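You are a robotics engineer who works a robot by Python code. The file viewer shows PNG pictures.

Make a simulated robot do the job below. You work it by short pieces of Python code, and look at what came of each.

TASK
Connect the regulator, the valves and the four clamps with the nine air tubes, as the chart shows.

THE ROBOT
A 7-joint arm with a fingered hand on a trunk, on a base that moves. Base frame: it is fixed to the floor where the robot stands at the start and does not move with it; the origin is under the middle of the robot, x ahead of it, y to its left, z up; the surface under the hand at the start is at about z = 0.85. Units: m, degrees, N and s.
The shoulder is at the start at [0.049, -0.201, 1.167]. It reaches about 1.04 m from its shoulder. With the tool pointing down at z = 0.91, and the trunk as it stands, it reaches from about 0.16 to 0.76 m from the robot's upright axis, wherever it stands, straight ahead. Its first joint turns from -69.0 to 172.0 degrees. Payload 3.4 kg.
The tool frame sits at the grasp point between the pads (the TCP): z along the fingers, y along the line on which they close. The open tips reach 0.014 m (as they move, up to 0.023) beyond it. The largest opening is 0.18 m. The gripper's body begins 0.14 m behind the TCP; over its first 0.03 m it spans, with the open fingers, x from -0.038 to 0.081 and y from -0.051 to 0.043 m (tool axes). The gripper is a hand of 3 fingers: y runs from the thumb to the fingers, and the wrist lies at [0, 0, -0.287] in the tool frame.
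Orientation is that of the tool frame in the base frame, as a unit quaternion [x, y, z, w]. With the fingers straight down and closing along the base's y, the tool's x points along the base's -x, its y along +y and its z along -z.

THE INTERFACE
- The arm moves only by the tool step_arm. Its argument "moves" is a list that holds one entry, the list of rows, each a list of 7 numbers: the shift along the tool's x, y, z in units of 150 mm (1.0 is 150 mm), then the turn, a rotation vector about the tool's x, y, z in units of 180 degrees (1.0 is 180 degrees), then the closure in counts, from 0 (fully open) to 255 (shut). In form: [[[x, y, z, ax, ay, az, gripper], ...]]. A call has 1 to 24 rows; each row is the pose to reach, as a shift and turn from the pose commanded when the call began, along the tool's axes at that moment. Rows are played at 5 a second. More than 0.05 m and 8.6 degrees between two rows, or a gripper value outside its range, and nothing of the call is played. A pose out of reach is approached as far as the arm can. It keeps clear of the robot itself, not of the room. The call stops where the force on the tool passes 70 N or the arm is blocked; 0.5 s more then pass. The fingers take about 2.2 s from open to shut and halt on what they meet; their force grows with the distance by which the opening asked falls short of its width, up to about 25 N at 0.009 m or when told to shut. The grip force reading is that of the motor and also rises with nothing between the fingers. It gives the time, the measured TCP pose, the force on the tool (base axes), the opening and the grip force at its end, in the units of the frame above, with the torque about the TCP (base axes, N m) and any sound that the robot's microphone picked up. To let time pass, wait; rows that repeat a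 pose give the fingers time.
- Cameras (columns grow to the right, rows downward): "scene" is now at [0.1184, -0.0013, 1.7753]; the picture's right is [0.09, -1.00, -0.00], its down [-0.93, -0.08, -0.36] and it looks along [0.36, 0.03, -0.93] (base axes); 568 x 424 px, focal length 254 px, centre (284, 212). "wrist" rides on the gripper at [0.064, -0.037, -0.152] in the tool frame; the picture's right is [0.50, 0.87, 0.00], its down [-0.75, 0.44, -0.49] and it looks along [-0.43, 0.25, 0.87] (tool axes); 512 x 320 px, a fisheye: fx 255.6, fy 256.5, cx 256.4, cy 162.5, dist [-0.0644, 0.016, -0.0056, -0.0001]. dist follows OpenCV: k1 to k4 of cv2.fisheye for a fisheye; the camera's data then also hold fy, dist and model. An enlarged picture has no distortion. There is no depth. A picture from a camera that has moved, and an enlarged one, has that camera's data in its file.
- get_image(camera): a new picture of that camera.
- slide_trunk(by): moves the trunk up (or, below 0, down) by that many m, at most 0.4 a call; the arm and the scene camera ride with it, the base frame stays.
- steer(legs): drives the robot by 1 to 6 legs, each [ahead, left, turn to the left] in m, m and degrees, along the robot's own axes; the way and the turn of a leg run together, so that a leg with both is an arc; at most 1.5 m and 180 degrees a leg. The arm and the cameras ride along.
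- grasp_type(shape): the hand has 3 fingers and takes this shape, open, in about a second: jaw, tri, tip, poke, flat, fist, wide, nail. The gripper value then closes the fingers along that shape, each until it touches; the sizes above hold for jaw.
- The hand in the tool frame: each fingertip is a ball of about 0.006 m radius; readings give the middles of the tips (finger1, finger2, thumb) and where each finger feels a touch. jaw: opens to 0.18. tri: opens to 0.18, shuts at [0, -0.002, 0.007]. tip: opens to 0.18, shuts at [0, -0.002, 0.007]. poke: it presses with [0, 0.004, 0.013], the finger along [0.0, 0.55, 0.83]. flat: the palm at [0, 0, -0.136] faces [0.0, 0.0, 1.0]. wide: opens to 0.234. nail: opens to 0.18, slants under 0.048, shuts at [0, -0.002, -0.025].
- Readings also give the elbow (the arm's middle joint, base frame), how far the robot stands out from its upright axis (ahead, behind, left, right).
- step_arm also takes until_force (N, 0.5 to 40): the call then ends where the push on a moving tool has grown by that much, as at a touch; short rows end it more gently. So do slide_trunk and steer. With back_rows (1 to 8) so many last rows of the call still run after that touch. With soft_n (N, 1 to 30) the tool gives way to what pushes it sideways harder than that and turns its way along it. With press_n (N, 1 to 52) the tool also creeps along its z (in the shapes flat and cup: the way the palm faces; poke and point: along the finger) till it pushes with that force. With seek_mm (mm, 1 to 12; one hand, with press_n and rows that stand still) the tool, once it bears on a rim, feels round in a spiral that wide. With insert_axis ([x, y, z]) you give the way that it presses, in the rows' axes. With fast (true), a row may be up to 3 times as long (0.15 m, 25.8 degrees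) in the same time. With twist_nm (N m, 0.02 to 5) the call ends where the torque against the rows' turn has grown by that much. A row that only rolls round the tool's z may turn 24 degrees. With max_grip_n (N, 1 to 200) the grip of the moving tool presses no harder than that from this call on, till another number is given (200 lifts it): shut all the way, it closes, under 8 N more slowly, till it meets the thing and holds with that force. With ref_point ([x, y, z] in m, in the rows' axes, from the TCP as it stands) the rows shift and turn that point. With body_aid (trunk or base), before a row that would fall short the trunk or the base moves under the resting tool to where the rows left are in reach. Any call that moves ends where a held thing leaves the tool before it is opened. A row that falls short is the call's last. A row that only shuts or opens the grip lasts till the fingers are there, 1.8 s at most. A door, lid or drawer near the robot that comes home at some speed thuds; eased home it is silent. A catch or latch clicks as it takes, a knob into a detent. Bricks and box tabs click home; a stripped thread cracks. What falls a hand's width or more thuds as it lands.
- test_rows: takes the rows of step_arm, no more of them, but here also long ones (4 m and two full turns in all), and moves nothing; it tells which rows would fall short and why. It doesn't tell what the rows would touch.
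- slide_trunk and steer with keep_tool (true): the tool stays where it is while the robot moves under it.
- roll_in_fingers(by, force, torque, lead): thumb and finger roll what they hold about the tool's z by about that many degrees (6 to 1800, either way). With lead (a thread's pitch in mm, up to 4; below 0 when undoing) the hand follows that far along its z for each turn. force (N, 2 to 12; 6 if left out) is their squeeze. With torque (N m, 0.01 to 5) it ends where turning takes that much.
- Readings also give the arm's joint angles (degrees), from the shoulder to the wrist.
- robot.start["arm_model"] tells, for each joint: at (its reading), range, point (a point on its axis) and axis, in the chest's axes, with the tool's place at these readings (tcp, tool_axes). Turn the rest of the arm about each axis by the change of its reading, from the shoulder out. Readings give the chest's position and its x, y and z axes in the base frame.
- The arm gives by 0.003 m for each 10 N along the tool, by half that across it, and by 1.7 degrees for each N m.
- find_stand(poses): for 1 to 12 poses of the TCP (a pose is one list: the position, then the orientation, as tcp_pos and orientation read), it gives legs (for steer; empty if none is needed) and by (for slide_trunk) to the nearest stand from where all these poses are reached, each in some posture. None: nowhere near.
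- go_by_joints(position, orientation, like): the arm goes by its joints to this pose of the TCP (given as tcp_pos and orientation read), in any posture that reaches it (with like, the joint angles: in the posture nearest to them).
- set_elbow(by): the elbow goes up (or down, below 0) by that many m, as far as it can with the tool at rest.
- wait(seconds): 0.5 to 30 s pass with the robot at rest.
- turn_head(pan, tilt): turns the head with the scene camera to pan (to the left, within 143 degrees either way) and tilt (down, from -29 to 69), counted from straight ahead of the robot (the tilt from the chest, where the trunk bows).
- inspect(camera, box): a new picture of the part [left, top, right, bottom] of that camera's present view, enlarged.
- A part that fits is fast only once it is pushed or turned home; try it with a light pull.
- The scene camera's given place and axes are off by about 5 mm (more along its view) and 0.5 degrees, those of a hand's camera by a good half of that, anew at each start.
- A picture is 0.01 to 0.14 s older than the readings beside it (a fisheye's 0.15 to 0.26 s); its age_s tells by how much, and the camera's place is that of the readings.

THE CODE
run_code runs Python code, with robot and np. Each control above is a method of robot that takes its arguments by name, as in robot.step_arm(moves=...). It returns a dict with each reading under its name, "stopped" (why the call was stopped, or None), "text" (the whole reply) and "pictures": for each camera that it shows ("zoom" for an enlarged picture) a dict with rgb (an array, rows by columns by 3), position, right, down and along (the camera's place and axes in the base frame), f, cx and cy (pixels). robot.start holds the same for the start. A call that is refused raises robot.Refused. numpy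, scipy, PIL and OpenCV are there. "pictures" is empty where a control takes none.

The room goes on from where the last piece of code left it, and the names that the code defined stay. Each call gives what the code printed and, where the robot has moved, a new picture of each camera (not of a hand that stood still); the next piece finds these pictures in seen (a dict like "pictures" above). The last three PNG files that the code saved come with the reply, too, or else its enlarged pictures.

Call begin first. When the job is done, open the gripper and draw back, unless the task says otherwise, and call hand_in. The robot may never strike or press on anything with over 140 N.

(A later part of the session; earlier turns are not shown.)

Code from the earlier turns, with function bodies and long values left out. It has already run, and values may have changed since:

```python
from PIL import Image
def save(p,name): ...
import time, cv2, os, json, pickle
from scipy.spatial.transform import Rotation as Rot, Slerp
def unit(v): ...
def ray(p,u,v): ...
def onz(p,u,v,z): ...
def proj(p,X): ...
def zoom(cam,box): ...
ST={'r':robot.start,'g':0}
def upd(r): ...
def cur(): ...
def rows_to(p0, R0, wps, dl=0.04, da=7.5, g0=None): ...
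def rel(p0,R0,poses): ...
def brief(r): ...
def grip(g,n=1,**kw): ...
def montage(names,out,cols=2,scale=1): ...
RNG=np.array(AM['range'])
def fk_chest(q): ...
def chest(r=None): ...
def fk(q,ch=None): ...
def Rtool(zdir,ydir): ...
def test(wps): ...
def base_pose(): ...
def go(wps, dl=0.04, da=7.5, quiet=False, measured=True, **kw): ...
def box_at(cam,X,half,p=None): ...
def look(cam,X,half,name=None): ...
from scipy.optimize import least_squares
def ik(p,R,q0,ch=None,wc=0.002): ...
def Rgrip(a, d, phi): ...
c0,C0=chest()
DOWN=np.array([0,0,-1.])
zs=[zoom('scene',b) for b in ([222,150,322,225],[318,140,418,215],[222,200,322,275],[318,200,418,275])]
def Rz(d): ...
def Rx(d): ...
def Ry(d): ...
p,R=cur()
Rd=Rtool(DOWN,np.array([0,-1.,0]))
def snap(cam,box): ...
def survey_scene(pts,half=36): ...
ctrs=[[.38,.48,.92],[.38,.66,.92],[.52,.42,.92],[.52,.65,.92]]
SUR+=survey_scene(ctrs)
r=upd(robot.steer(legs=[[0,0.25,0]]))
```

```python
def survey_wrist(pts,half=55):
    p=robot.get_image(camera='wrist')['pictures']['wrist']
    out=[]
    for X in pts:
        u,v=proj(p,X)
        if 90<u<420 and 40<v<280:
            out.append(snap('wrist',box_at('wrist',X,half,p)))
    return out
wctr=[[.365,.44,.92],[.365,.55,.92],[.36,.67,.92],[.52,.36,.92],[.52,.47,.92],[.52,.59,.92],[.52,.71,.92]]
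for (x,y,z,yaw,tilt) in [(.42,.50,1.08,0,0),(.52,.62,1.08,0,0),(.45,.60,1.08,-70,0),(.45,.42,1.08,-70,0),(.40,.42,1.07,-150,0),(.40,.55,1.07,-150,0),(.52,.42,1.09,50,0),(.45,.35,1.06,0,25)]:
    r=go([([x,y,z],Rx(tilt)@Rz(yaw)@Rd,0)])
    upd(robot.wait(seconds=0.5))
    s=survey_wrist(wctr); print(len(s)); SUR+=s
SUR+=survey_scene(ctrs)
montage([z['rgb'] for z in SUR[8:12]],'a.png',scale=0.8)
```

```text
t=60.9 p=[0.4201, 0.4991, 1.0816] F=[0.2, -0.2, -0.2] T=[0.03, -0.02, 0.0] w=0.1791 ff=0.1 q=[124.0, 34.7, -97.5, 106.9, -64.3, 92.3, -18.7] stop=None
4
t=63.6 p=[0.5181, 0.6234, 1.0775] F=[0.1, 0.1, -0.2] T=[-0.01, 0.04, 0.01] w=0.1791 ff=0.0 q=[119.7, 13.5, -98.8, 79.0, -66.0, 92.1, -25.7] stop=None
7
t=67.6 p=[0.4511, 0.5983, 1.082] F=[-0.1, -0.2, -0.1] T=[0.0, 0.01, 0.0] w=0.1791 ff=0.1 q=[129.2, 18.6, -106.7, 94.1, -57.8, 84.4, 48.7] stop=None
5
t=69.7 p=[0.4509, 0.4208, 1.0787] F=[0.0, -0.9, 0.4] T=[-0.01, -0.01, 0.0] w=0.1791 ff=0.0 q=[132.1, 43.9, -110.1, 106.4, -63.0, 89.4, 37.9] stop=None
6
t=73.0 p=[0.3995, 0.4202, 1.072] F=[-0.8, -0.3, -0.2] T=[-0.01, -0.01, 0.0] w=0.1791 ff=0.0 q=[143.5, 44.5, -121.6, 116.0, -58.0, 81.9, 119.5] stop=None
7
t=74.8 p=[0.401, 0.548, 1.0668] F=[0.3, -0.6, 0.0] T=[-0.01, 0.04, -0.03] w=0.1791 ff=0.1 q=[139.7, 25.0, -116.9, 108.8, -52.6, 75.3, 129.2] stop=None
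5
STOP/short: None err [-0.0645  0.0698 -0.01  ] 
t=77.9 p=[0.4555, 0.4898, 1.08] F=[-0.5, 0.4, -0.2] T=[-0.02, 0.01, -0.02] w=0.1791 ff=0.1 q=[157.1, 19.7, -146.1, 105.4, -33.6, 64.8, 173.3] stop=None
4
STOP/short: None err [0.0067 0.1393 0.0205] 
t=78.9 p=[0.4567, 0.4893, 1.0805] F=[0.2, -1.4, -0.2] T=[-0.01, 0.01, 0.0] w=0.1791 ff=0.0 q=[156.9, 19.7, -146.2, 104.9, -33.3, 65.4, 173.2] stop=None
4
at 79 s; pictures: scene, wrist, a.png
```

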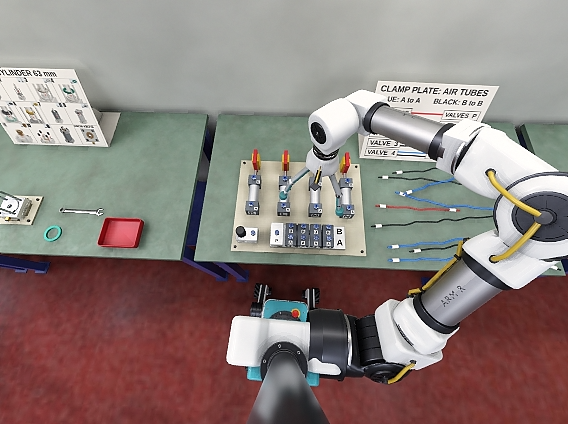

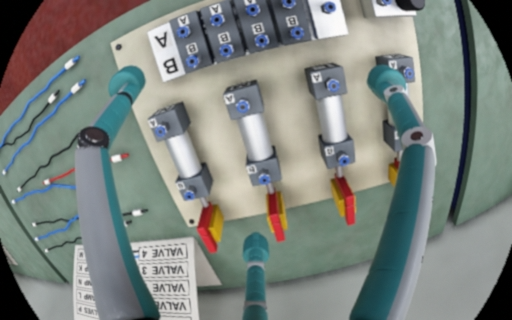

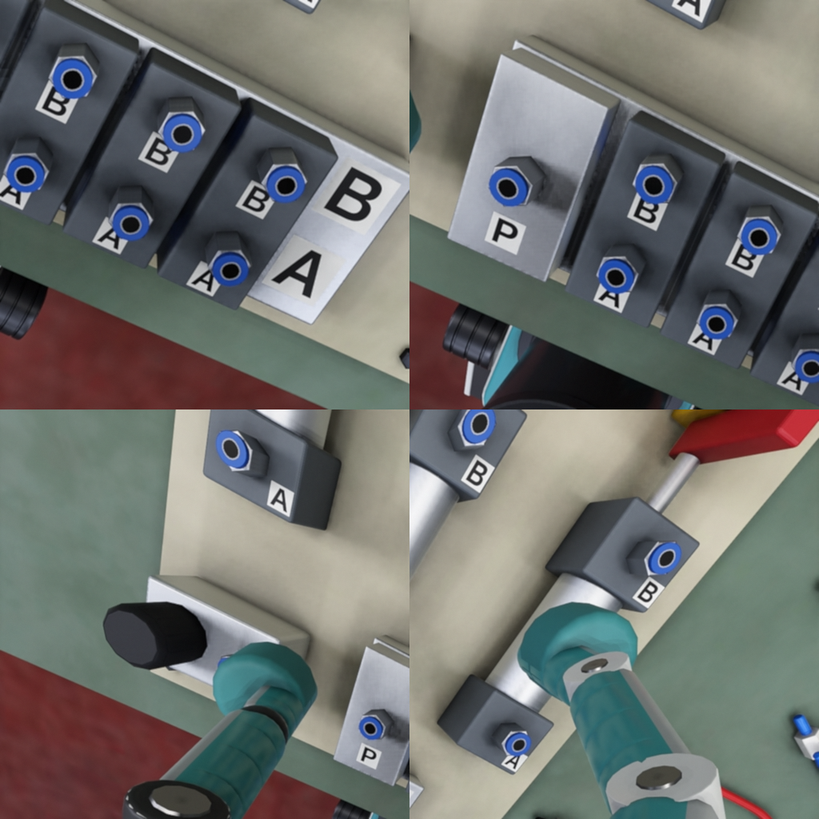

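```python
def rings(z):
    im=z['rgb'].astype(float); b=im[...,2]-0.5*(im[...,0]+im[...,1])
    m=((b>38)&(im[...,2]>im[...,1]+25)).astype(np.uint8)
    cs,h=cv2.findContours(m,cv2.RETR_CCOMP,cv2.CHAIN_APPROX_NONE)
    out=[]
    if h is None: return out
    for c,hh in zip(cs,h[0]):
        if hh[3]>=0 and len(c)>=18:
            (u,v),(a,bb),ang=cv2.fitEllipse(c)
            if max(a,bb)<2.2*min(a,bb) and abs(cv2.contourArea(c)/(np.pi*a*bb/4)-1)<0.12:
                out.append((u+0.5,v+0.5,max(a,bb)))
    return out
P0={'R':(0.353,0.70),'P':(0.358,0.605),'1A':(.344,.554),'2A':(.347,.508),'3A':(.35,.463),'4A':(.352,.418),'1B':(.387,.556),'2B':(.389,.511),'3B':(.392,.465),'4B':(.394,.42)}
for k in (4,5,6,7):
    print([np.round(onz(SUR[k],u,v,0.92)[:2],3).tolist() for u,v,a in rings(SUR[k])])
```

```text
[[0.353, 0.413], [0.351, 0.459], [0.349, 0.504], [0.347, 0.55], [0.36, 0.601], [0.396, 0.415], [0.394, 0.461], [0.391, 0.506], [0.389, 0.552], [0.477, 0.344], [0.472, 0.465], [0.466, 0.587]]
[[0.349, 0.504], [0.347, 0.55], [0.351, 0.686], [0.36, 0.601], [0.392, 0.506], [0.389, 0.552], [0.466, 0.587], [0.46, 0.708]]
[[0.396, 0.416], [0.394, 0.461], [0.391, 0.506], [0.389, 0.552], [0.477, 0.344], [0.472, 0.465], [0.466, 0.587], [0.585, 0.471], [0.579, 0.592]]
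[[0.394, 0.461], [0.391, 0.506], [0.389, 0.552], [0.472, 0.465], [0.466, 0.587], [0.46, 0.708], [0.579, 0.592], [0.573, 0.714]]
at 79 s; pictures: none, as the robot has not moved
```

```python
P0={'R':(0.351,0.686),'P':(0.36,0.601),'1A':(.347,.55),'2A':(.349,.504),'3A':(.351,.459),'4A':(.353,.413),'1B':(.389,.552),'2B':(.391,.506),'3B':(.394,.461),'4B':(.396,.415),
 'NA':(.477,.344),'MA':(.472,.465),'LA':(.466,.587),'KA':(.46,.708),'NB':(.59,.35),'MB':(.585,.471),'LB':(.579,.592),'KB':(.573,.714)}
names=list(P0)
OBS=[]
for z in SUR:
    for u,v,a in rings(z):
        X=onz(z,u,v,0.92); d=[np.linalg.norm(X[:2]-P0[n]) for n in names]; k=int(np.argmin(d))
        if d[k]<0.018: OBS.append((z,k,u,v,a))
print(len(OBS),sum(o[0]['cam']=='wrist' for o in OBS))
def corr(z,c):
    M=np.array([z['right'],z['down'],z['along']]).T
    U,_,Vt=np.linalg.svd(M);M=U@Vt
    M2=M@Rot.from_rotvec(c[3:]).as_matrix()
    o=dict(z);o['position']=np.array(z['position'])+M@c[:3];o['right'],o['down'],o['along']=M2.T
    return o
def res(x,verbose=False):
    X=x[:54].reshape(18,3);c={'wrist':x[54:60],'scene':x[60:66]};out=[]
    cache={}
    for z,k,u,v,a in OBS:
        if id(z) not in cache: cache[id(z)]=corr(z,c[z['cam']])
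        zz=cache[id(z)]; dist=np.linalg.norm(X[k]-zz['position'])
        out.append((proj(zz,X[k])-[u,v])/z['f']*dist*1000*(1 if z['cam']=='wrist' else 0.7))
    if verbose: return np.array(out)
    return np.r_[np.ravel(out),x[54:57]/0.003*.5,x[57:60]/0.005*.5,x[60:63]/0.006*.5,x[63:66]/0.009*.5]
x0=np.r_[np.array([[*P0[n],0.92] for n in names]).ravel(),np.zeros(12)]
s=least_squares(res,x0,loss='soft_l1',x_scale=0.001)
e=res(s.x,True);w=np.array([o[0]['cam']=='wrist' for o in OBS])
print('rms wrist',e[w].std(0),'scene',e[~w].std(0)/0.7)
PORT={n:s.x[:54].reshape(18,3)[i] for i,n in enumerate(names)}
for i,n in enumerate(names): print(n,PORT[n],sum(o[1]==i for o in OBS))
CC={'wrist':s.x[54:60],'scene':s.x[60:66]};print(CC)
print('hole dia',np.median([o[4]/o[0]['f']*((PORT[names[o[1]]]-o[0]['position'])@o[0]['along']) for o in OBS]))
```

```text
241 134
rms wrist [0.5698 0.6189] scene [1.1935 0.3407]
R [0.349  0.6891 0.9195] 9
P [0.3579 0.6042 0.9199] 18
1A [0.3454 0.5536 0.9196] 14
2A [0.3476 0.5084 0.9198] 17
3A [0.3498 0.4631 0.9202] 10
4A [0.3519 0.4181 0.9202] 7
1B [0.3875 0.5554 0.9199] 20
2B [0.3896 0.5105 0.9198] 21
3B [0.3919 0.4655 0.9197] 17
4B [0.394  0.4204 0.9198] 11
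NA [0.4735 0.3489 0.9233] 12
MA [0.4678 0.4692 0.923 ] 16
LA [0.4623 0.5895 0.9224] 20
KA [0.4564 0.7098 0.9223] 17
NB [0.5856 0.3546 0.9237] 5
MB [0.5801 0.4744 0.9234] 9
LB [0.5743 0.5947 0.9228] 13
KB [0.5682 0.7144 0.923 ] 5
{'wrist': array([ 0.0015, -0.0029, -0.0017,  0.0031, -0.0049, -0.0052]), 'scene': array([-0.0132,  0.0047,  0.0031,  0.0031,  0.0099,  0.0019])}
hole dia 0.008665398930183366
at 79 s; pictures: none, as the robot has not moved
```

```python
_zoom=zoom
def zoomc(cam,box):
    z=corr(_zoom(cam,box),CC[cam]); z['cam']=cam; z['tcp']=cur(); return z
def img(cam):
    z=corr(robot.get_image(camera=cam)['pictures'][cam],CC[cam]); z['cam']=cam; z['tcp']=cur(); return z
def look(cam,X,half,name=None):
    z=zoomc(cam,box_at(cam,X,half,img(cam)))
    if name: save(z,name)
    return z
r=go([([.45,.5,1.1],Rz(-100)@Rd,0),([.45,.5,1.1],Rz(-30)@Rd,0)])
r=upd(robot.steer(legs=[[0,-0.25,0]])); print(brief(r),r['robot x, y, heading'])
r=go([([.45,.21,0.93],Rz(-30)@Rd,120)])
upd(robot.wait(seconds=0.5))
zw=look('wrist',[.455,.21,.856],45,'a.png')
```

```text
t=85.9 p=[0.4504, 0.5002, 1.1002] F=[-1.0, -0.4, 0.6] T=[0.04, 0.02, -0.02] w=0.1791 ff=0.1 q=[127.8, 33.2, -102.0, 100.5, -61.6, 91.9, 4.9] stop=None
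t=88.6 p=[0.4519, 0.2531, 1.1013] F=[-0.9, 0.0, -0.5] T=[0.0, 0.0, 0.02] w=0.1791 ff=0.1 q=[127.9, 32.2, -102.0, 100.1, -61.5, 91.8, 5.5] stop=None [-0.0028, 0.3049, 0.4]
t=90.1 p=[0.4485, 0.2049, 0.9285] F=[0.0, 0.0, -0.5] T=[0.01, 0.05, -0.01] w=0.0782 ff=0.1 q=[114.7, 39.5, -110.5, 111.1, -78.1, 78.2, 7.9] stop=None
at 91 s; pictures: scene, wrist, a.png
```

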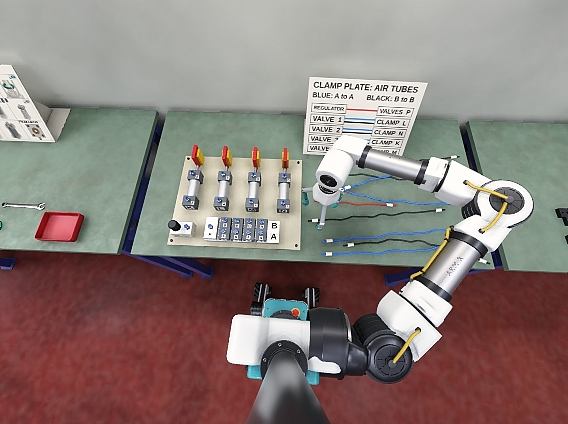

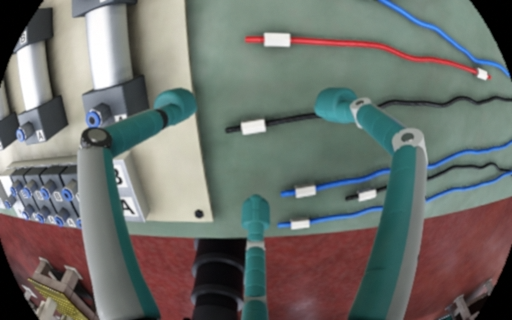

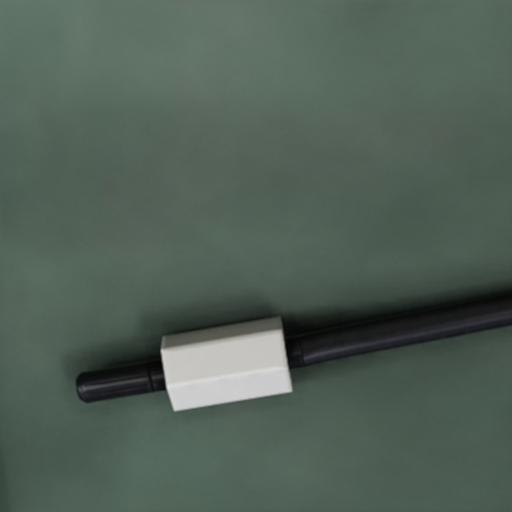

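```python
for n,(u,v) in dict(tip=(77,388),mark=(150,377),front=(167,373),rear=(287,355),s1=(221,327),s2=(233,401),t1=(120,367),t2=(124,397)).items(): print(n,onz(zw,u,v,0.856))
def tips(r=None):
    r=r or ST['r']; p=np.array(r['tcp_pos']);R=Rot.from_quat(r['orientation']).as_matrix(); return p+np.array(r['fingertips'])@R.T
r=go([([.575,.24,0.93],Rd,225),([.575,.24,0.88],Rd,225)])
r=go([([.575,.24,0.85],Rd,225)],dl=0.003,until_force=2.0); print(r['text'].split('time:')[0]); print(tips())
r=upd(robot.wait(seconds=0.6)); print(r['text'])
r=go([([.575,.24,0.90],Rd,225)])
```

```text
tip [0.433  0.2425 0.856 ]
mark [0.4352 0.2292 0.856 ]
front [0.436  0.2261 0.856 ]
rear [0.4395 0.2045 0.856 ]
s1 [0.4447 0.2163 0.856 ]
s2 [0.4306 0.2142 0.856 ]
t1 [0.4371 0.2345 0.856 ]
t2 [0.4313 0.234  0.856 ]
t=93.4 p=[0.5755, 0.2329, 0.8772] F=[0.6, 0.2, -0.2] T=[-0.01, 0.0, -0.01] w=0.0204 ff=0.1 q=[105.7, 29.7, -109.6, 85.6, -79.5, 76.9, -36.8] stop=None
STOP/short: stopped in row 7: the force on the tool changed by as much as was asked; the commanded pose now lies on the row's line, as far along as the tool got err [-0.0006  0.0001  0.0138] 
t=95.3 p=[0.5744, 0.2401, 0.8638] F=[0.1, 0.3, 0.6] T=[-0.02, 0.01, 0.03] w=0.0207 ff=0.0 q=[104.5, 29.0, -109.8, 85.2, -80.2, 76.0, -36.3] stop=stopped in row 7: the force on the tool changed by as much as was asked; the commanded pose now lies on the row's line, as far along as the tool got

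[[0.5892 0.232  0.8572]
 [0.5604 0.2314 0.857 ]
 [0.5747 0.2572 0.8572]]
time: 95.9
tcp_pos: [0.5744, 0.2402, 0.8638]
orientation: [1.0, 0.001, 0.002, 0.0]
force: [-0.3, -0.3, 0.6]
mean force: [-0.14, -0.39, 0.74]
torque: [0.0, 0.02, -0.01]
gripper_width: 0.0214
finger_force: 0.0
shape: jaw
fingertips: [[0.0148, 0.009, 0.0072], [-0.0158, 0.0081, 0.0065], [0.0003, -0.0171, 0.0066]]
joint angles: [104.5, 29.0, -109.8, 85.2, -80.2, 76.0, -36.3]
elbow: [0.3912, -0.055, 1.2342]
trunk travel left (down, up): [-0.293, 0.25]
robot x, y, heading: [-0.0008, 0.3015, 0.3]
stands out: [0.68, 0.265, 0.25, 0.448]
chest position: [0.0284, 0.3007, 1.1862]
chest axes: [[0.9966, 0.0035, -0.0823], [-0.0032, 1.0, 0.0034], [0.0823, -0.0031, 0.9966]]
head pan, tilt: [5.0, 68.8]
t=97.4 p=[0.576, 0.2404, 0.9001] F=[0.3, -0.5, 0.4] T=[-0.02, 0.02, 0.0] w=0.0214 ff=0.1 q=[106.8, 29.0, -108.1, 84.5, -77.9, 79.5, -37.2] stop=None
at 97 s; pictures: scene, wrist
```

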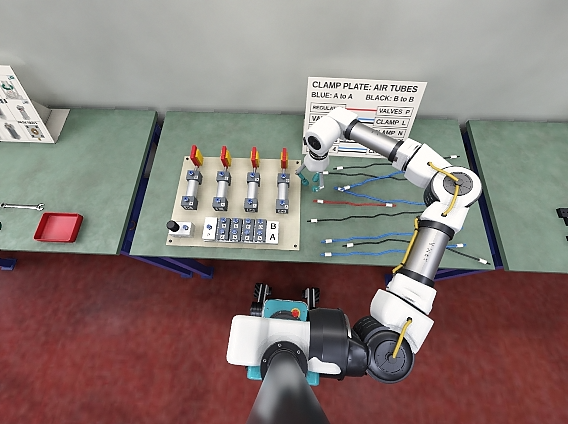

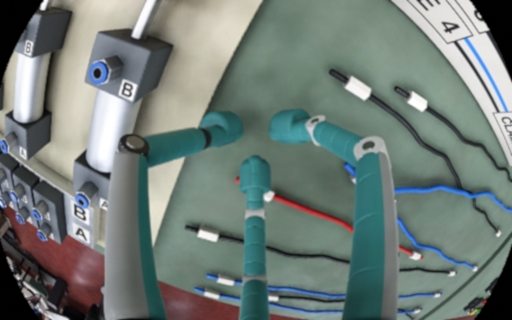

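```python
def settle(t=0.5):
    return upd(robot.wait(seconds=t))
def goto(p=None,R=None,g=None,tol=0.001,quiet=True,**kw):
    r=go([(p,R,g)],quiet=quiet,**kw)
    if r['stopped']: print('STOPPED',r['stopped']); return r
    for i in range(2):
        pm,Rm=cur()
        e=0 if p is None else np.linalg.norm(pm-p); ea=0 if R is None else np.degrees(Rot.from_matrix(Rm.T@R).magnitude())
        if e>0.03 or ea>8: print('SHORT',pm-p if p is not None else '',ea,[l for l in r['text'].split('\n') if 'reach' in l]); return r
        if e<tol and ea<0.7: break
        r=go([(p,R,g)],quiet=True)
    return r
for phi in (45,35):
    R=Rgrip([0,1,0],DOWN,phi)
    print(test([(np.array([.575,.245,0.90]),R,225),(np.array([.575,.245,0.86]),R,225)]))
    goto([.575,.245,0.90],R,225); goto([.575,.245,0.882],R,225)
    r=go([([.575,.245,0.855],R,225)],dl=0.002,until_force=2.0,quiet=True); print(r['stopped'])
    r=settle(); print(brief(r),r['mean force']); print(tips()); print([l for l in r['text'].split('\n') if 'touch' in l])
    look('scene',cur()[0],30,f'a{phi}.png')
    goto([.575,.245,0.90],R,225)
```

```text
every row is in reach
fingertips at the last pose, as now bent (base frame): [[0.589, 0.244, 0.85], [0.559, 0.245, 0.851], [0.575, 0.262, 0.869]]
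stopped in row 10: the force on the tool changed by as much as was asked; the commanded pose now lies on the row's line, as far along as the tool got
t=105.7 p=[0.5755, 0.2453, 0.8676] F=[0.4, 0.8, 2.5] T=[0.02, -0.01, 0.04] w=0.0207 ff=0.1 q=[80.1, 51.9, -92.2, 87.4, -54.7, 54.4, -72.5] stop=None [-0.12, -0.05, 1.82]
[[0.5906 0.245  0.8567]
 [0.5614 0.2448 0.8567]
 [0.5758 0.2621 0.875 ]]
['touch: [[0.0131, 0.0108, 0.0152], [-0.0122, 0.0108, 0.0156], -]']
every row is in reach
fingertips at the last pose, as now bent (base frame): [[0.591, 0.247, 0.849], [0.561, 0.247, 0.849], [0.576, 0.262, 0.871]]
stopped in row 10: the force on the tool changed by as much as was asked; the commanded pose now lies on the row's line, as far along as the tool got
t=114.3 p=[0.5733, 0.2456, 0.8672] F=[-0.7, -0.1, 1.8] T=[0.01, 0.0, 0.04] w=0.0206 ff=0.1 q=[71.0, 53.3, -86.0, 85.6, -45.8, 53.9, -83.8] stop=None [-0.3, 0.24, 2.04]
[[0.5887 0.2459 0.8565]
 [0.5591 0.247  0.8566]
 [0.5735 0.2609 0.8774]]
['touch: [[0.022, 0.0159, 0.0076], [-0.0192, 0.016, 0.0094], -]']
at 117 s; pictures: scene, wrist, a45.png, a35.png
```

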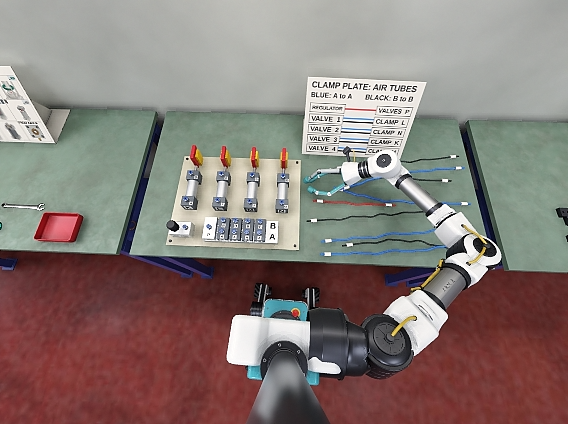

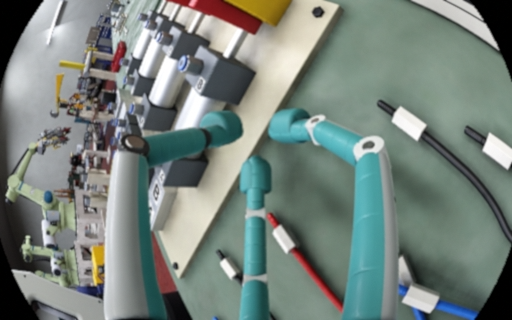

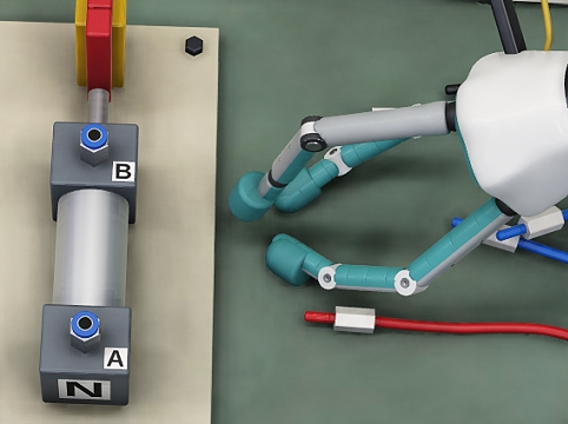

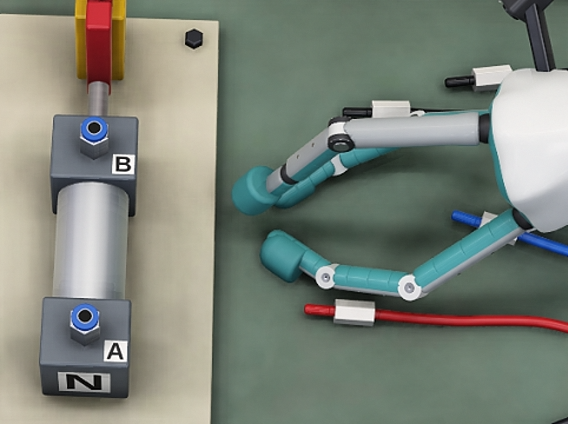

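```python
TZ=0.850
def rr(g): return float(np.interp(g,[0,150,200,220,225,230,235,255],[.096,.0435,.0258,.0187,.0171,.015,.0131,.005]))
def grip_pose(C,a,phi=35,sf=-0.004,r=0.0149,d=DOWN,vf=0.0):
    # C sleeve centre, a tip dir. lower finger centres end up at C+a*sf-d*vf
    R=Rgrip(a,d,phi); return np.asarray(C)+unit(a)*sf-np.asarray(d)*vf-R@np.array([0,r/2,0.007]),R
def white_blob(z,X,thr=None):
    im=z['rgb'].astype(float); mx=im.max(2);mn=im.min(2)
    m=((mn>(thr or 105))&((mx-mn)<0.14*mx)).astype(np.uint8)
    m=cv2.morphologyEx(m,cv2.MORPH_OPEN,np.ones((5,5),np.uint8))
    n,lab,st,cen=cv2.connectedComponentsWithStats(m)
    uv=proj(z,X); sc=z['f']/np.linalg.norm(np.asarray(X)-z['position'])
    best=None
    for i in range(1,n):
        A=st[i,4]/sc**2*1e6
        if 120<A<520:
            d=np.linalg.norm(cen[i]-uv)
            if best is None or d<best[0]: best=(d,i,A)
    if best is None: return None
    return cen[best[1]]+0.5,(lab==best[1]),best[2]
C=np.array([0.4378,0.2153,0.856]);a=unit([-0.0065,0.038,0])
p,R=grip_pose(C,a)
goto(p+[0,0,0.05],R,212); goto(p+[0,0,0.03],R,212); settle()
z1=look('wrist',C,42); z2=look('scene',C,30)
def mark(z,pts,col=(255,0,255)):
    im=np.ascontiguousarray(z['rgb'].copy())
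    for X in pts:
        u,v=proj(z,X); cv2.drawMarker(im,(int(round(u-.5)),int(round(v-.5))),col,cv2.MARKER_CROSS,9,1)
    return im
pts=[C,C+a*0.011,C-a*0.011,C+a*0.0275,*tips()]
montage([mark(z1,pts),mark(z2,pts)],'a.png')
b=white_blob(z1,C); print(b and (onz(z1,*b[0],0.856),b[2]))
b=white_blob(z2,C); print(b and (onz(z2,*b[0],0.856),b[2]))
```

```text
(array([0.4337, 0.2277, 0.856 ]), np.float64(191.3655770924415))
(array([0.4351, 0.2221, 0.856 ]), np.float64(269.03750157069754))
at 122 s; pictures: scene, wrist, a.png
```

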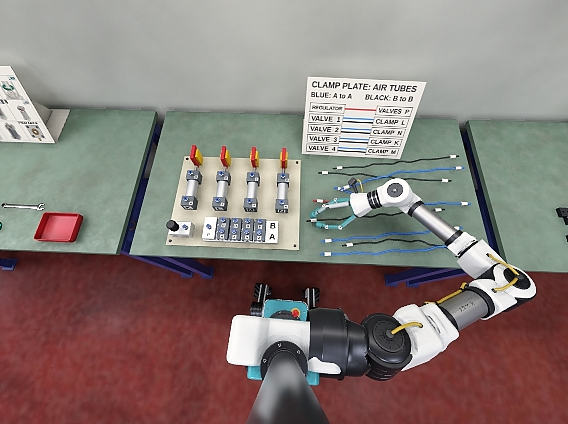

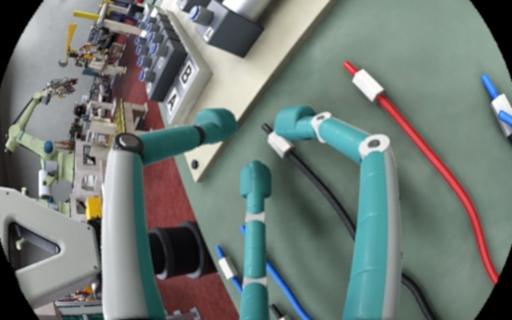

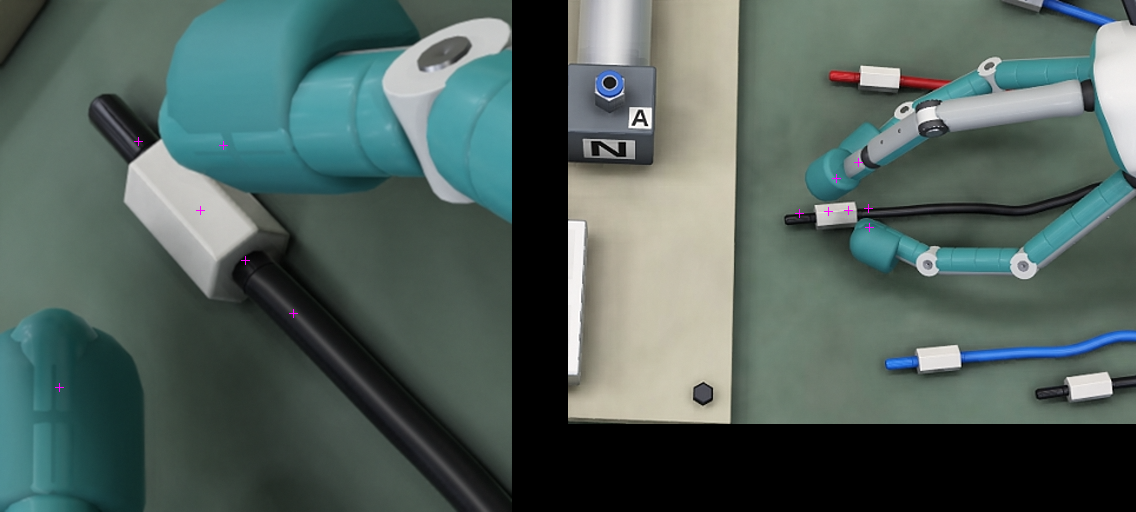

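```python
def survey_wrist2(half=42):
    p=robot.get_image(camera='wrist')['pictures']['wrist']; out=[]; used=[]
    for n in sorted(PORT,key=lambda n:np.linalg.norm(PORT[n]-p['position'])):
        u,v=proj(p,PORT[n])
        if 130<u<380 and 45<v<275 and all(np.hypot(u-a,v-b)>35 for a,b in used) and len(out)<5:
            used.append((u,v)); out.append(snap('wrist',box_at('wrist',PORT[n],half,p)))
    return out
SUR2=[]
goto(p+[0,0,0.13],R,100)
for P_,R_ in [([.45,.33,0.98],Rgrip([0,1,0],DOWN,35)),([.38,.40,0.98],Rgrip([0,1,0],DOWN,45)),([.37,.44,0.96],Rgrip([0,1,0],DOWN,70)),([.46,.36,0.98],Rgrip([1,.5,0],DOWN,50)),([.40,.43,0.97],Rgrip([1,0,0],DOWN,65)),([.45,.36,0.96],Rgrip([0,1,0],DOWN,90)),([.38,.42,0.97],Rgrip([0,1,0],DOWN,115)),([.46,.35,0.97],Rgrip([0,1,0],DOWN,120))]:
    t=test([(np.array(P_),R_,100)])
    if 'every row' not in t: print('skip',P_,t[:120]); continue
    goto(P_,R_,100); r=settle(0.8); s_=survey_wrist2(); SUR2+=s_; print(len(s_),r['robot x, y, heading'],r['tcp_pos'])
SUR2+=survey_scene(ctrs)
for z in SUR2:
    for u,v,a_ in rings(z):
        d=[np.linalg.norm(proj(z,PORT[n])-[u,v])/z['f']*np.linalg.norm(PORT[n]-z['position']) for n in names]; k=int(np.argmin(d))
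        if d[k]<0.012: OBS.append((z,k,u,v,a_))
def fit():
    global PORT,CC
    s=least_squares(res,x0,loss='soft_l1',x_scale=0.001)
    e=res(s.x,True);w=np.array([o[0]['cam']=='wrist' for o in OBS])
    print(len(OBS),'rms wrist',e[w].std(0),'scene',e[~w].std(0)/0.7)
    PORT={n:s.x[:54].reshape(18,3)[i] for i,n in enumerate(names)}
    CC={'wrist':s.x[54:60],'scene':s.x[60:66]};print(CC); print(PORT['4A'],PORT['KB'],PORT['R'])
    g={}
    for o,ee in zip(OBS,e): g.setdefault((o[0]['cam'],tuple(np.round(o[0]['position'],3))),[]).append(ee)
    for k,v in g.items(): print(k[0],np.array(k[1]),len(v),np.mean(v,0).round(1),np.std(v,0).round(1))
fit()
```

```text
5 [-0.0008, 0.3015, 0.3] [0.4502, 0.3285, 0.9793]
5 [-0.0008, 0.3015, 0.3] [0.3803, 0.3996, 0.9791]
5 [-0.0008, 0.3015, 0.3] [0.3675, 0.4392, 0.9578]
5 [-0.0008, 0.3015, 0.3] [0.4591, 0.3616, 0.9792]
5 [-0.0008, 0.3015, 0.3] [0.4004, 0.43, 0.9707]
4 [-0.0008, 0.3015, 0.3] [0.4509, 0.3594, 0.9608]
5 [-0.0008, 0.3015, 0.3] [0.3793, 0.4193, 0.9701]
1 [-0.0008, 0.3015, 0.3] [0.4587, 0.35, 0.9699]
347 rms wrist [0.6645 0.6272] scene [1.2306 0.208 ]
{'wrist': array([ 0.0007,  0.0002, -0.0065,  0.0034, -0.0029, -0.0026]), 'scene': array([-0.0085,  0.0005, -0.0008,  0.0007,  0.0053,  0.0022])}
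[0.3516 0.4181 0.9264] [0.5681 0.7142 0.929 ] [0.3492 0.6892 0.9254]
scene [0.104 0.002 1.791] 37 [ 0.2 -0.1] [0.3 0.1]
scene [0.104 0.288 1.791] 37 [-1.5  0.1] [0.2 0.2]
wrist [0.485 0.536 1.236] 16 [-0.7 -0.2] [0.4 0.2]
wrist [0.582 0.66  1.233] 26 [ 0.  -0.5] [0.2 0.4]
wrist [0.509 0.553 1.235] 16 [ 1.  -0.1] [0.4 0.2]
wrist [0.506 0.374 1.232] 23 [0.1 1.2] [0.2 0.2]
wrist [0.363 0.356 1.225] 26 [ 0.5 -0. ] [0.1 0.2]
wrist [0.364 0.487 1.22 ] 13 [-1.2 -0.1] [0.1 0.1]
wrist [0.386 0.506 1.234] 7 [-0.6 -0.1] [0.2 0.2]
wrist [0.388 0.505 1.235] 7 [-0.8  1. ] [0.3 0.2]
scene [0.103 0.55  1.791] 33 [0.2 0. ] [0.2 0.1]
wrist [0.514 0.226 1.098] 15 [0.9 0. ] [0.2 0.1]
wrist [0.443 0.319 1.113] 17 [-0.2  0.1] [0.2 0.2]
wrist [0.432 0.423 1.116] 6 [0.7 0.5] [0.2 0.2]
wrist [0.426 0.272 1.121] 11 [-0.3 -1.2] [0.3 0.4]
wrist [0.368 0.365 1.126] 10 [-0.3  0.5] [0.1 0.2]
wrist [0.516 0.395 1.114] 7 [-1.  -0.8] [0.2 0.2]
wrist [0.444 0.518 1.093] 7 [0.4 0.4] [0.2 0.1]
wrist [0.522 0.459 1.084] 1 [ 1.3 -0.2] [0. 0.]
scene [0.103 0.307 1.794] 32 [0.6 0. ] [0.2 0.1]
at 156 s; pictures: scene, wrist, 291_zoom.png, 292_zoom.png, 293_zoom.png
```

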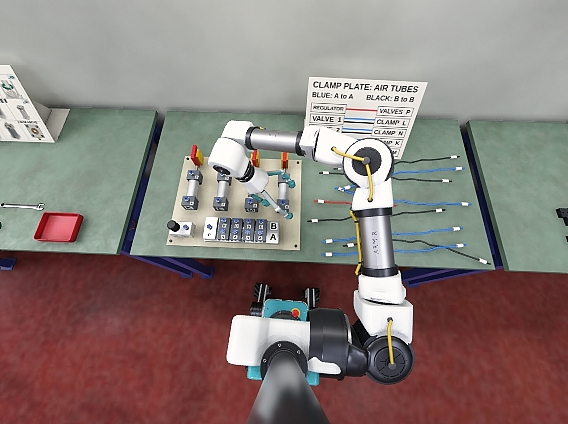

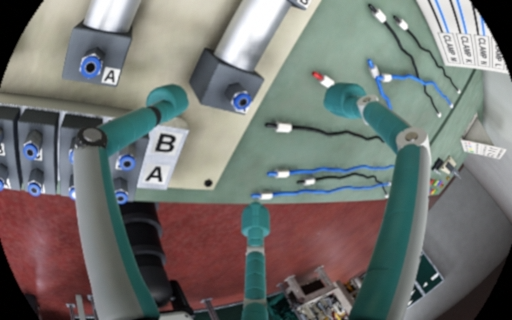

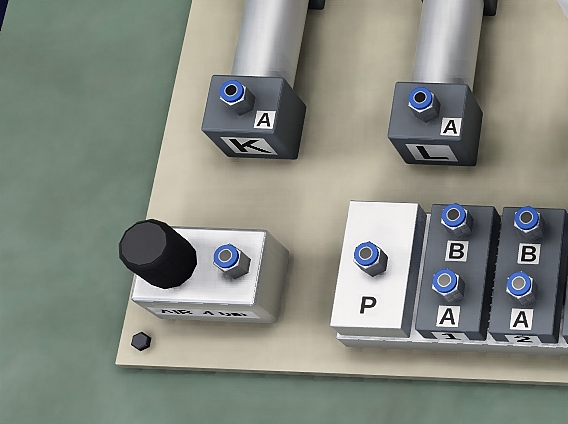

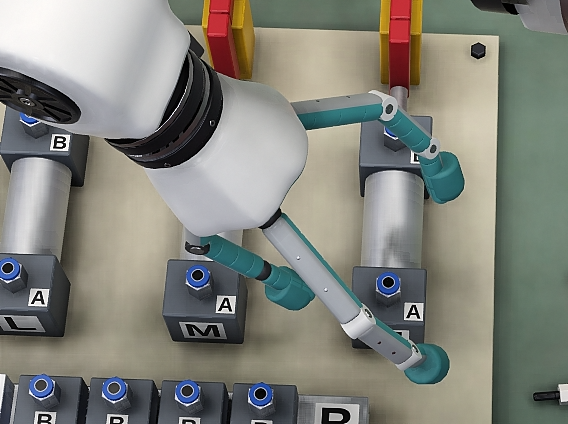

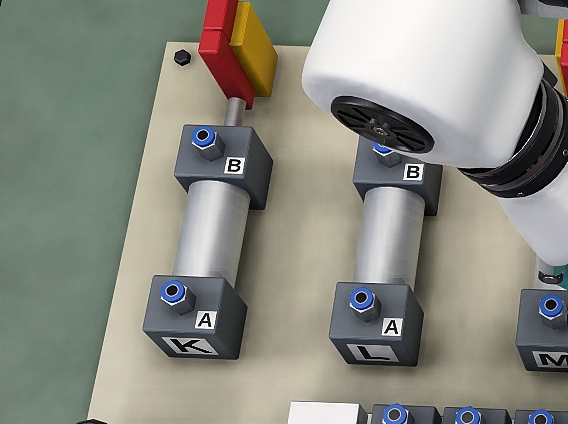

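```python
def tiny(): Image.new('RGB',(8,8)).save('t.png')
goto([.44,.30,1.0],Rgrip([0,1,0],DOWN,90),200)
C=np.array([0.435,0.222,0.856]);a=unit([-0.0065,0.038,0])
p,R=grip_pose(C,a)
goto(p+[0,0,0.10],R,212); goto(p+[0,0,0.03],R,212); settle()
z1=look('wrist',C,42); z2=look('scene',C,30)
pts=[C,C+a*0.011,C-a*0.011,C+a*0.0275,*tips()]
montage([mark(z1,pts),mark(z2,pts)],'a.png')
b=white_blob(z1,C); print(b and (onz(z1,*b[0],0.856),b[2]))
b=white_blob(z2,C); print(b and (onz(z2,*b[0],0.856),b[2]))
```

```text
(array([0.432 , 0.2255, 0.856 ]), np.float64(225.62772648798605))
(array([0.4372, 0.2222, 0.856 ]), np.float64(247.25765141480423))
at 165 s; pictures: scene, wrist, a.png
```

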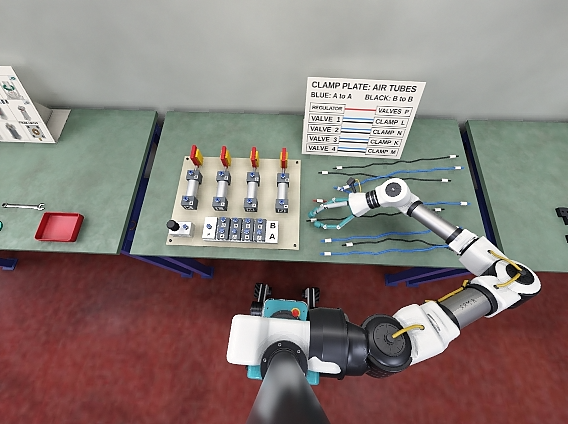

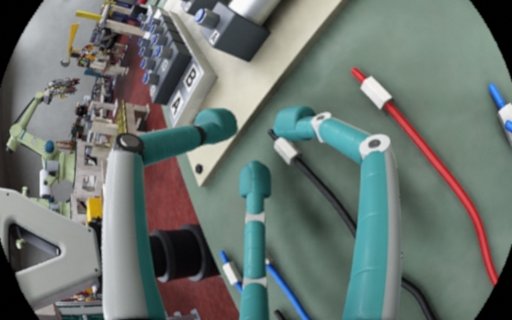

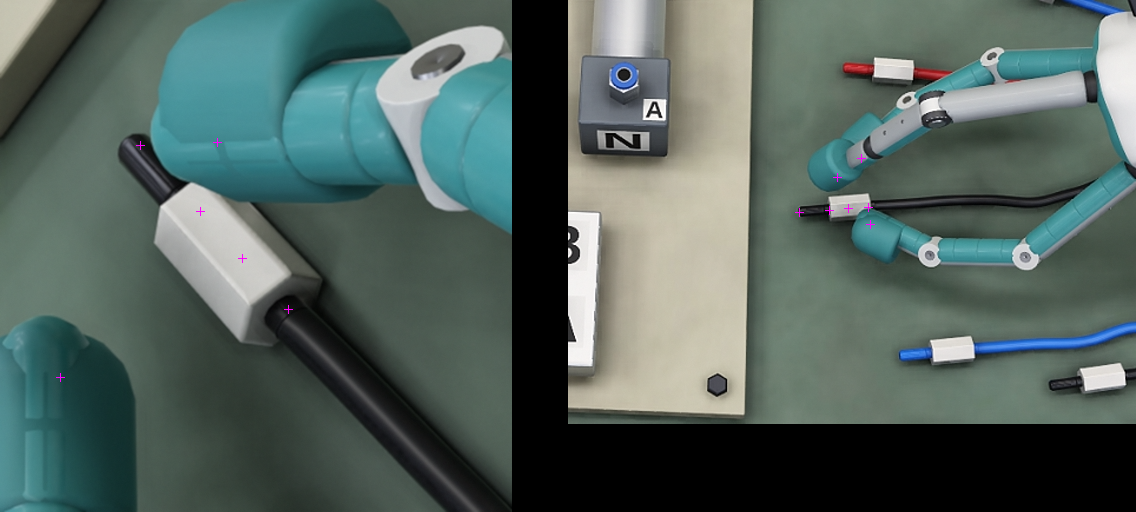

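```python
def touchtxt(r): return [l for l in r['text'].split('\n') if l.startswith('touch') or 'sound' in l or 'click' in l or 'left the' in l]
def tipsC(C,a):
    # fingertips in sleeve axes: along, lateral, up (mm)
    a=unit(a); l=unit(np.cross([0,0,1.],a)); u=np.cross(a,l); return ((tips()-C)@np.array([a,l,u]).T*1000).round(1).tolist()
C=np.array([0.435,0.2226,0.856])
p,R=grip_pose(C,a)
goto(p+[0,0,0.010],R,216); print(tipsC(C,a))
goto(p+[0,0,0.004],R,216); print(tipsC(C,a),brief(ST['r']))
r=go([(p+[0,0,0.002],R,226)],quiet=True); print(tipsC(C,a),brief(r),touchtxt(r))
r=go([(p+[0,0,-0.002],R,226)],dl=0.001,until_force=2.0,quiet=True); print(tipsC(C,a),brief(r),touchtxt(r))
z1=look('wrist',C,42); z2=look('scene',C,30)
pts=[C,C+a*0.011,C-a*0.011,C+a*0.0275,*tips()]
montage([mark(z1,pts),mark(z2,pts)],'a.png')
```

```text
[[-6.3, -16.4, 5.9], [-6.5, 18.3, 7.1], [11.6, 1.3, 31.4]]
[[-6.3, -17.9, 0.9], [-6.6, 16.8, 1.9], [11.6, 0.0, 26.3]] t=168.6 p=[0.4361, 0.2166, 0.87] F=[-0.5, 0.3, 0.4] T=[-0.03, -0.05, 0.0] w=0.0269 ff=0.0 q=[72.7, 67.2, -94.3, 104.8, -44.2, 52.8, -90.9] stop=None
[[-0.6, -8.4, 7.8], [-1.2, 9.2, 7.3], [2.2, -0.3, 14.9]] t=169.3 p=[0.4357, 0.2186, 0.8683] F=[-0.9, -0.4, 0.5] T=[0.02, -0.04, -0.02] w=0.0171 ff=0.1 q=[72.0, 67.2, -94.2, 104.8, -43.7, 52.5, -91.8] stop=None ['touch: [[0.0048, 0.0046, 0.0064], [-0.0048, 0.0043, 0.0068], -]']
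[[-2.5, -13.9, 0.1], [-3.6, 16.5, 1.1], [12.5, 1.4, 21.7]] t=170.1 p=[0.4344, 0.2185, 0.8685] F=[0.7, 1.2, 1.5] T=[0.02, 0.01, 0.0] w=0.0202 ff=0.0 q=[72.1, 67.3, -94.1, 104.8, -43.6, 52.6, -91.8] stop=stopped in row 1: the force on the tool changed by as much as was asked; the commanded pose now lies on the row's line, as far along as the tool got ['touch: [[0.0219, 0.0171, 0.0082], [-0.0227, 0.0172, 0.0072], -]']
at 170 s; pictures: scene, wrist, a.png
```

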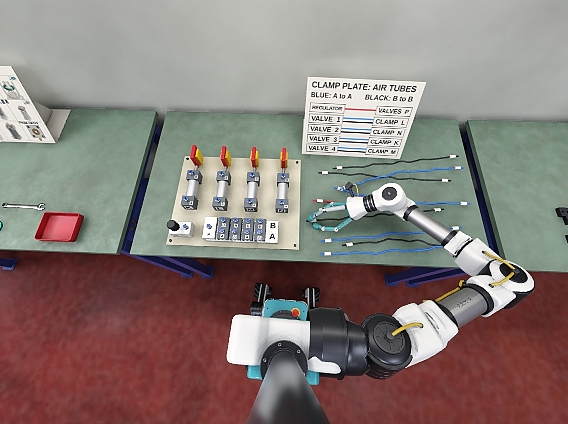

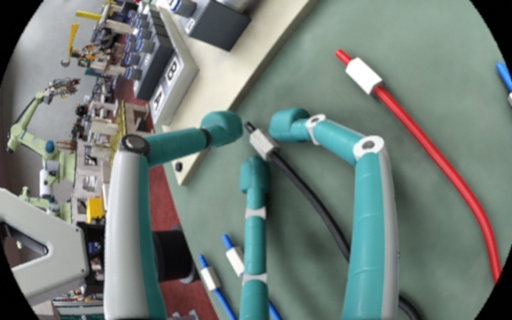

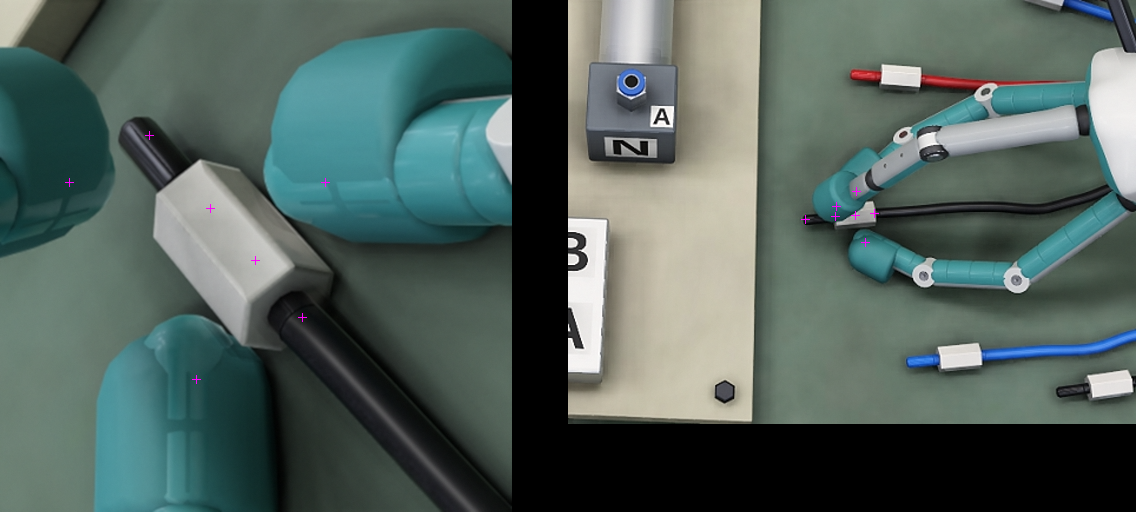

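```python
r=go([(p+[0,0,-0.001],R,226)],dl=0.002,quiet=True); print(tipsC(C,a),brief(r),touchtxt(r))
r=grip(255,2); print(tipsC(C,a),brief(r),touchtxt(r))
r=settle(); print(tipsC(C,a),brief(r),touchtxt(r))
z1=look('wrist',C,42)
r=go([(p+[0,0,0.02],R,255)],dl=0.005,quiet=True); print(brief(r),touchtxt(r),r['fingertips'])
r=settle(); print(brief(r),touchtxt(r),r['fingertips'])
z3=look('wrist',cur()[0],42); z2=look('scene',cur()[0],30)
montage([z1['rgb'],z3['rgb'],z2['rgb']],'a.png',cols=3,scale=0.8)
```

```text
[[-4.9, -14.3, 1.6], [-4.3, 14.8, 2.3], [9.9, 0.3, 20.0]] t=171.0 p=[0.4361, 0.2161, 0.8669] F=[-1.4, 1.2, 4.4] T=[-0.02, 0.0, 0.02] w=0.02 ff=0.0 q=[72.2, 67.2, -94.2, 104.7, -44.3, 52.7, -91.6] stop=None ['touch: [[0.0219, 0.0154, 0.0072], [-0.0221, 0.0154, 0.0067], -]']
[[-2.3, -9.5, 6.2], [-2.9, 9.1, 6.0], [-1.9, -0.6, 10.7]] t=172.4 p=[0.4363, 0.2164, 0.867] F=[0.2, 0.9, 4.7] T=[-0.04, 0.05, 0.01] w=0.0073 ff=25.3 q=[72.2, 67.3, -94.2, 104.8, -44.4, 52.5, -91.5] stop=None ['touch: [[0.0061, 0.0041, 0.0115], [-0.0056, 0.0043, 0.011], [-0.0002, 0.0002, 0.0071]]']
[[-2.3, -9.4, 6.2], [-2.9, 9.2, 6.0], [-1.9, -0.5, 10.7]] t=172.9 p=[0.4362, 0.2164, 0.867] F=[-0.1, 0.8, 6.4] T=[0.02, 0.04, 0.04] w=0.0073 ff=25.0 q=[72.3, 67.3, -94.2, 104.8, -44.4, 52.5, -91.5] stop=None ['touch: [[0.006, 0.0043, 0.0108], [-0.0054, 0.0048, 0.0109], [-0.0004, 0.0, 0.0081]]']
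t=174.4 p=[0.436, 0.2173, 0.8812] F=[-1.1, 1.6, 1.4] T=[-0.04, 0.02, -0.01] w=0.0 ff=25.1 q=[73.5, 67.6, -93.4, 105.5, -44.7, 53.8, -89.1] stop=stopped in row 4: the held thing left the tool; the commanded pose is now the measured one ['touch: [[0.005, -0.0088, 0.0091], [-0.0048, -0.0085, 0.009], -]', 'stopped in row 4: the held thing left the tool; the commanded pose is now the measured one'] [[0.0085, -0.0095, 0.0041], [-0.007, -0.0095, 0.0039], [0.0001, 0.0207, -0.0035]]
t=174.9 p=[0.4359, 0.2173, 0.8814] F=[0.2, -1.8, 2.0] T=[-0.13, -0.03, -0.02] w=0.0 ff=24.9 q=[73.5, 67.6, -93.4, 105.5, -44.7, 53.8, -89.1] stop=None ['touch: [[0.0056, -0.0083, 0.0089], [-0.0054, -0.0088, 0.0095], -]'] [[0.0075, -0.0098, 0.0054], [-0.0067, -0.0097, 0.0054], [0.0005, 0.0219, -0.0041]]
at 175 s; pictures: scene, wrist, a.png
```

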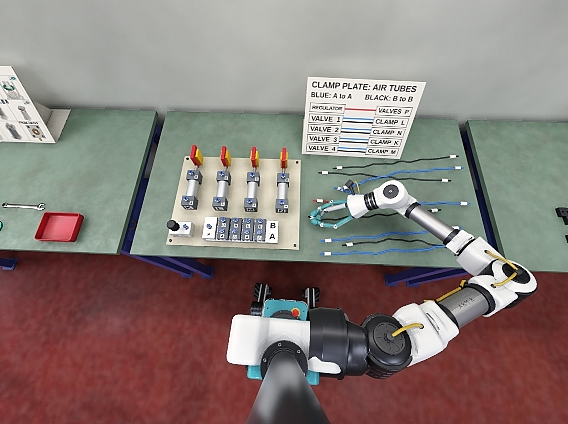

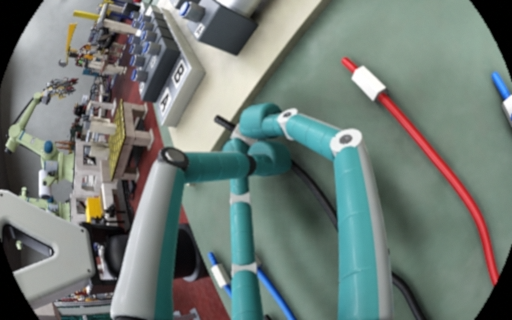

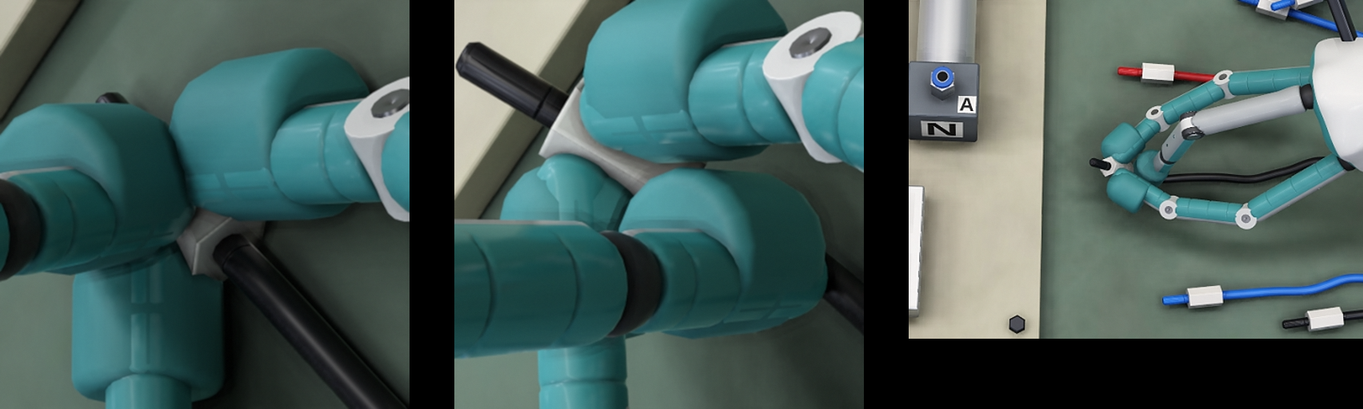

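```python
r=go([(p+[0,0,0.006],R,255)],dl=0.003,until_force=3,quiet=True); print(brief(r))
r=grip(210,2); r=settle(); print(brief(r),r['fingertips'])
goto(p+[0,0,0.03],R,210); settle()
z1=look('wrist',C,42); z2=look('scene',C,30)
pts=[C,C+a*0.011,C-a*0.011,C+a*0.0275]
montage([mark(z1,pts),mark(z2,pts)],'a.png')
```

```text
t=179.0 p=[0.4357, 0.2161, 0.8793] F=[0.0, -0.2, 3.3] T=[-0.06, -0.02, -0.04] w=0.0 ff=25.3 q=[73.2, 67.5, -93.2, 105.4, -44.9, 53.8, -89.1] stop=stopped in row 4: the force on the tool changed by as much as was asked; the commanded pose now lies on the row's line, as far along as the tool got
t=181.0 p=[0.4375, 0.2177, 0.8786] F=[0.4, 0.6, 0.6] T=[0.02, 0.01, -0.03] w=0.0316 ff=0.0 q=[73.0, 67.5, -93.2, 105.3, -44.7, 53.7, -89.4] stop=None [[0.0193, 0.0115, 0.0067], [-0.0188, 0.0111, 0.0069], [-0.0003, -0.0228, 0.0077]]
at 182 s; pictures: scene, wrist, a.png
```

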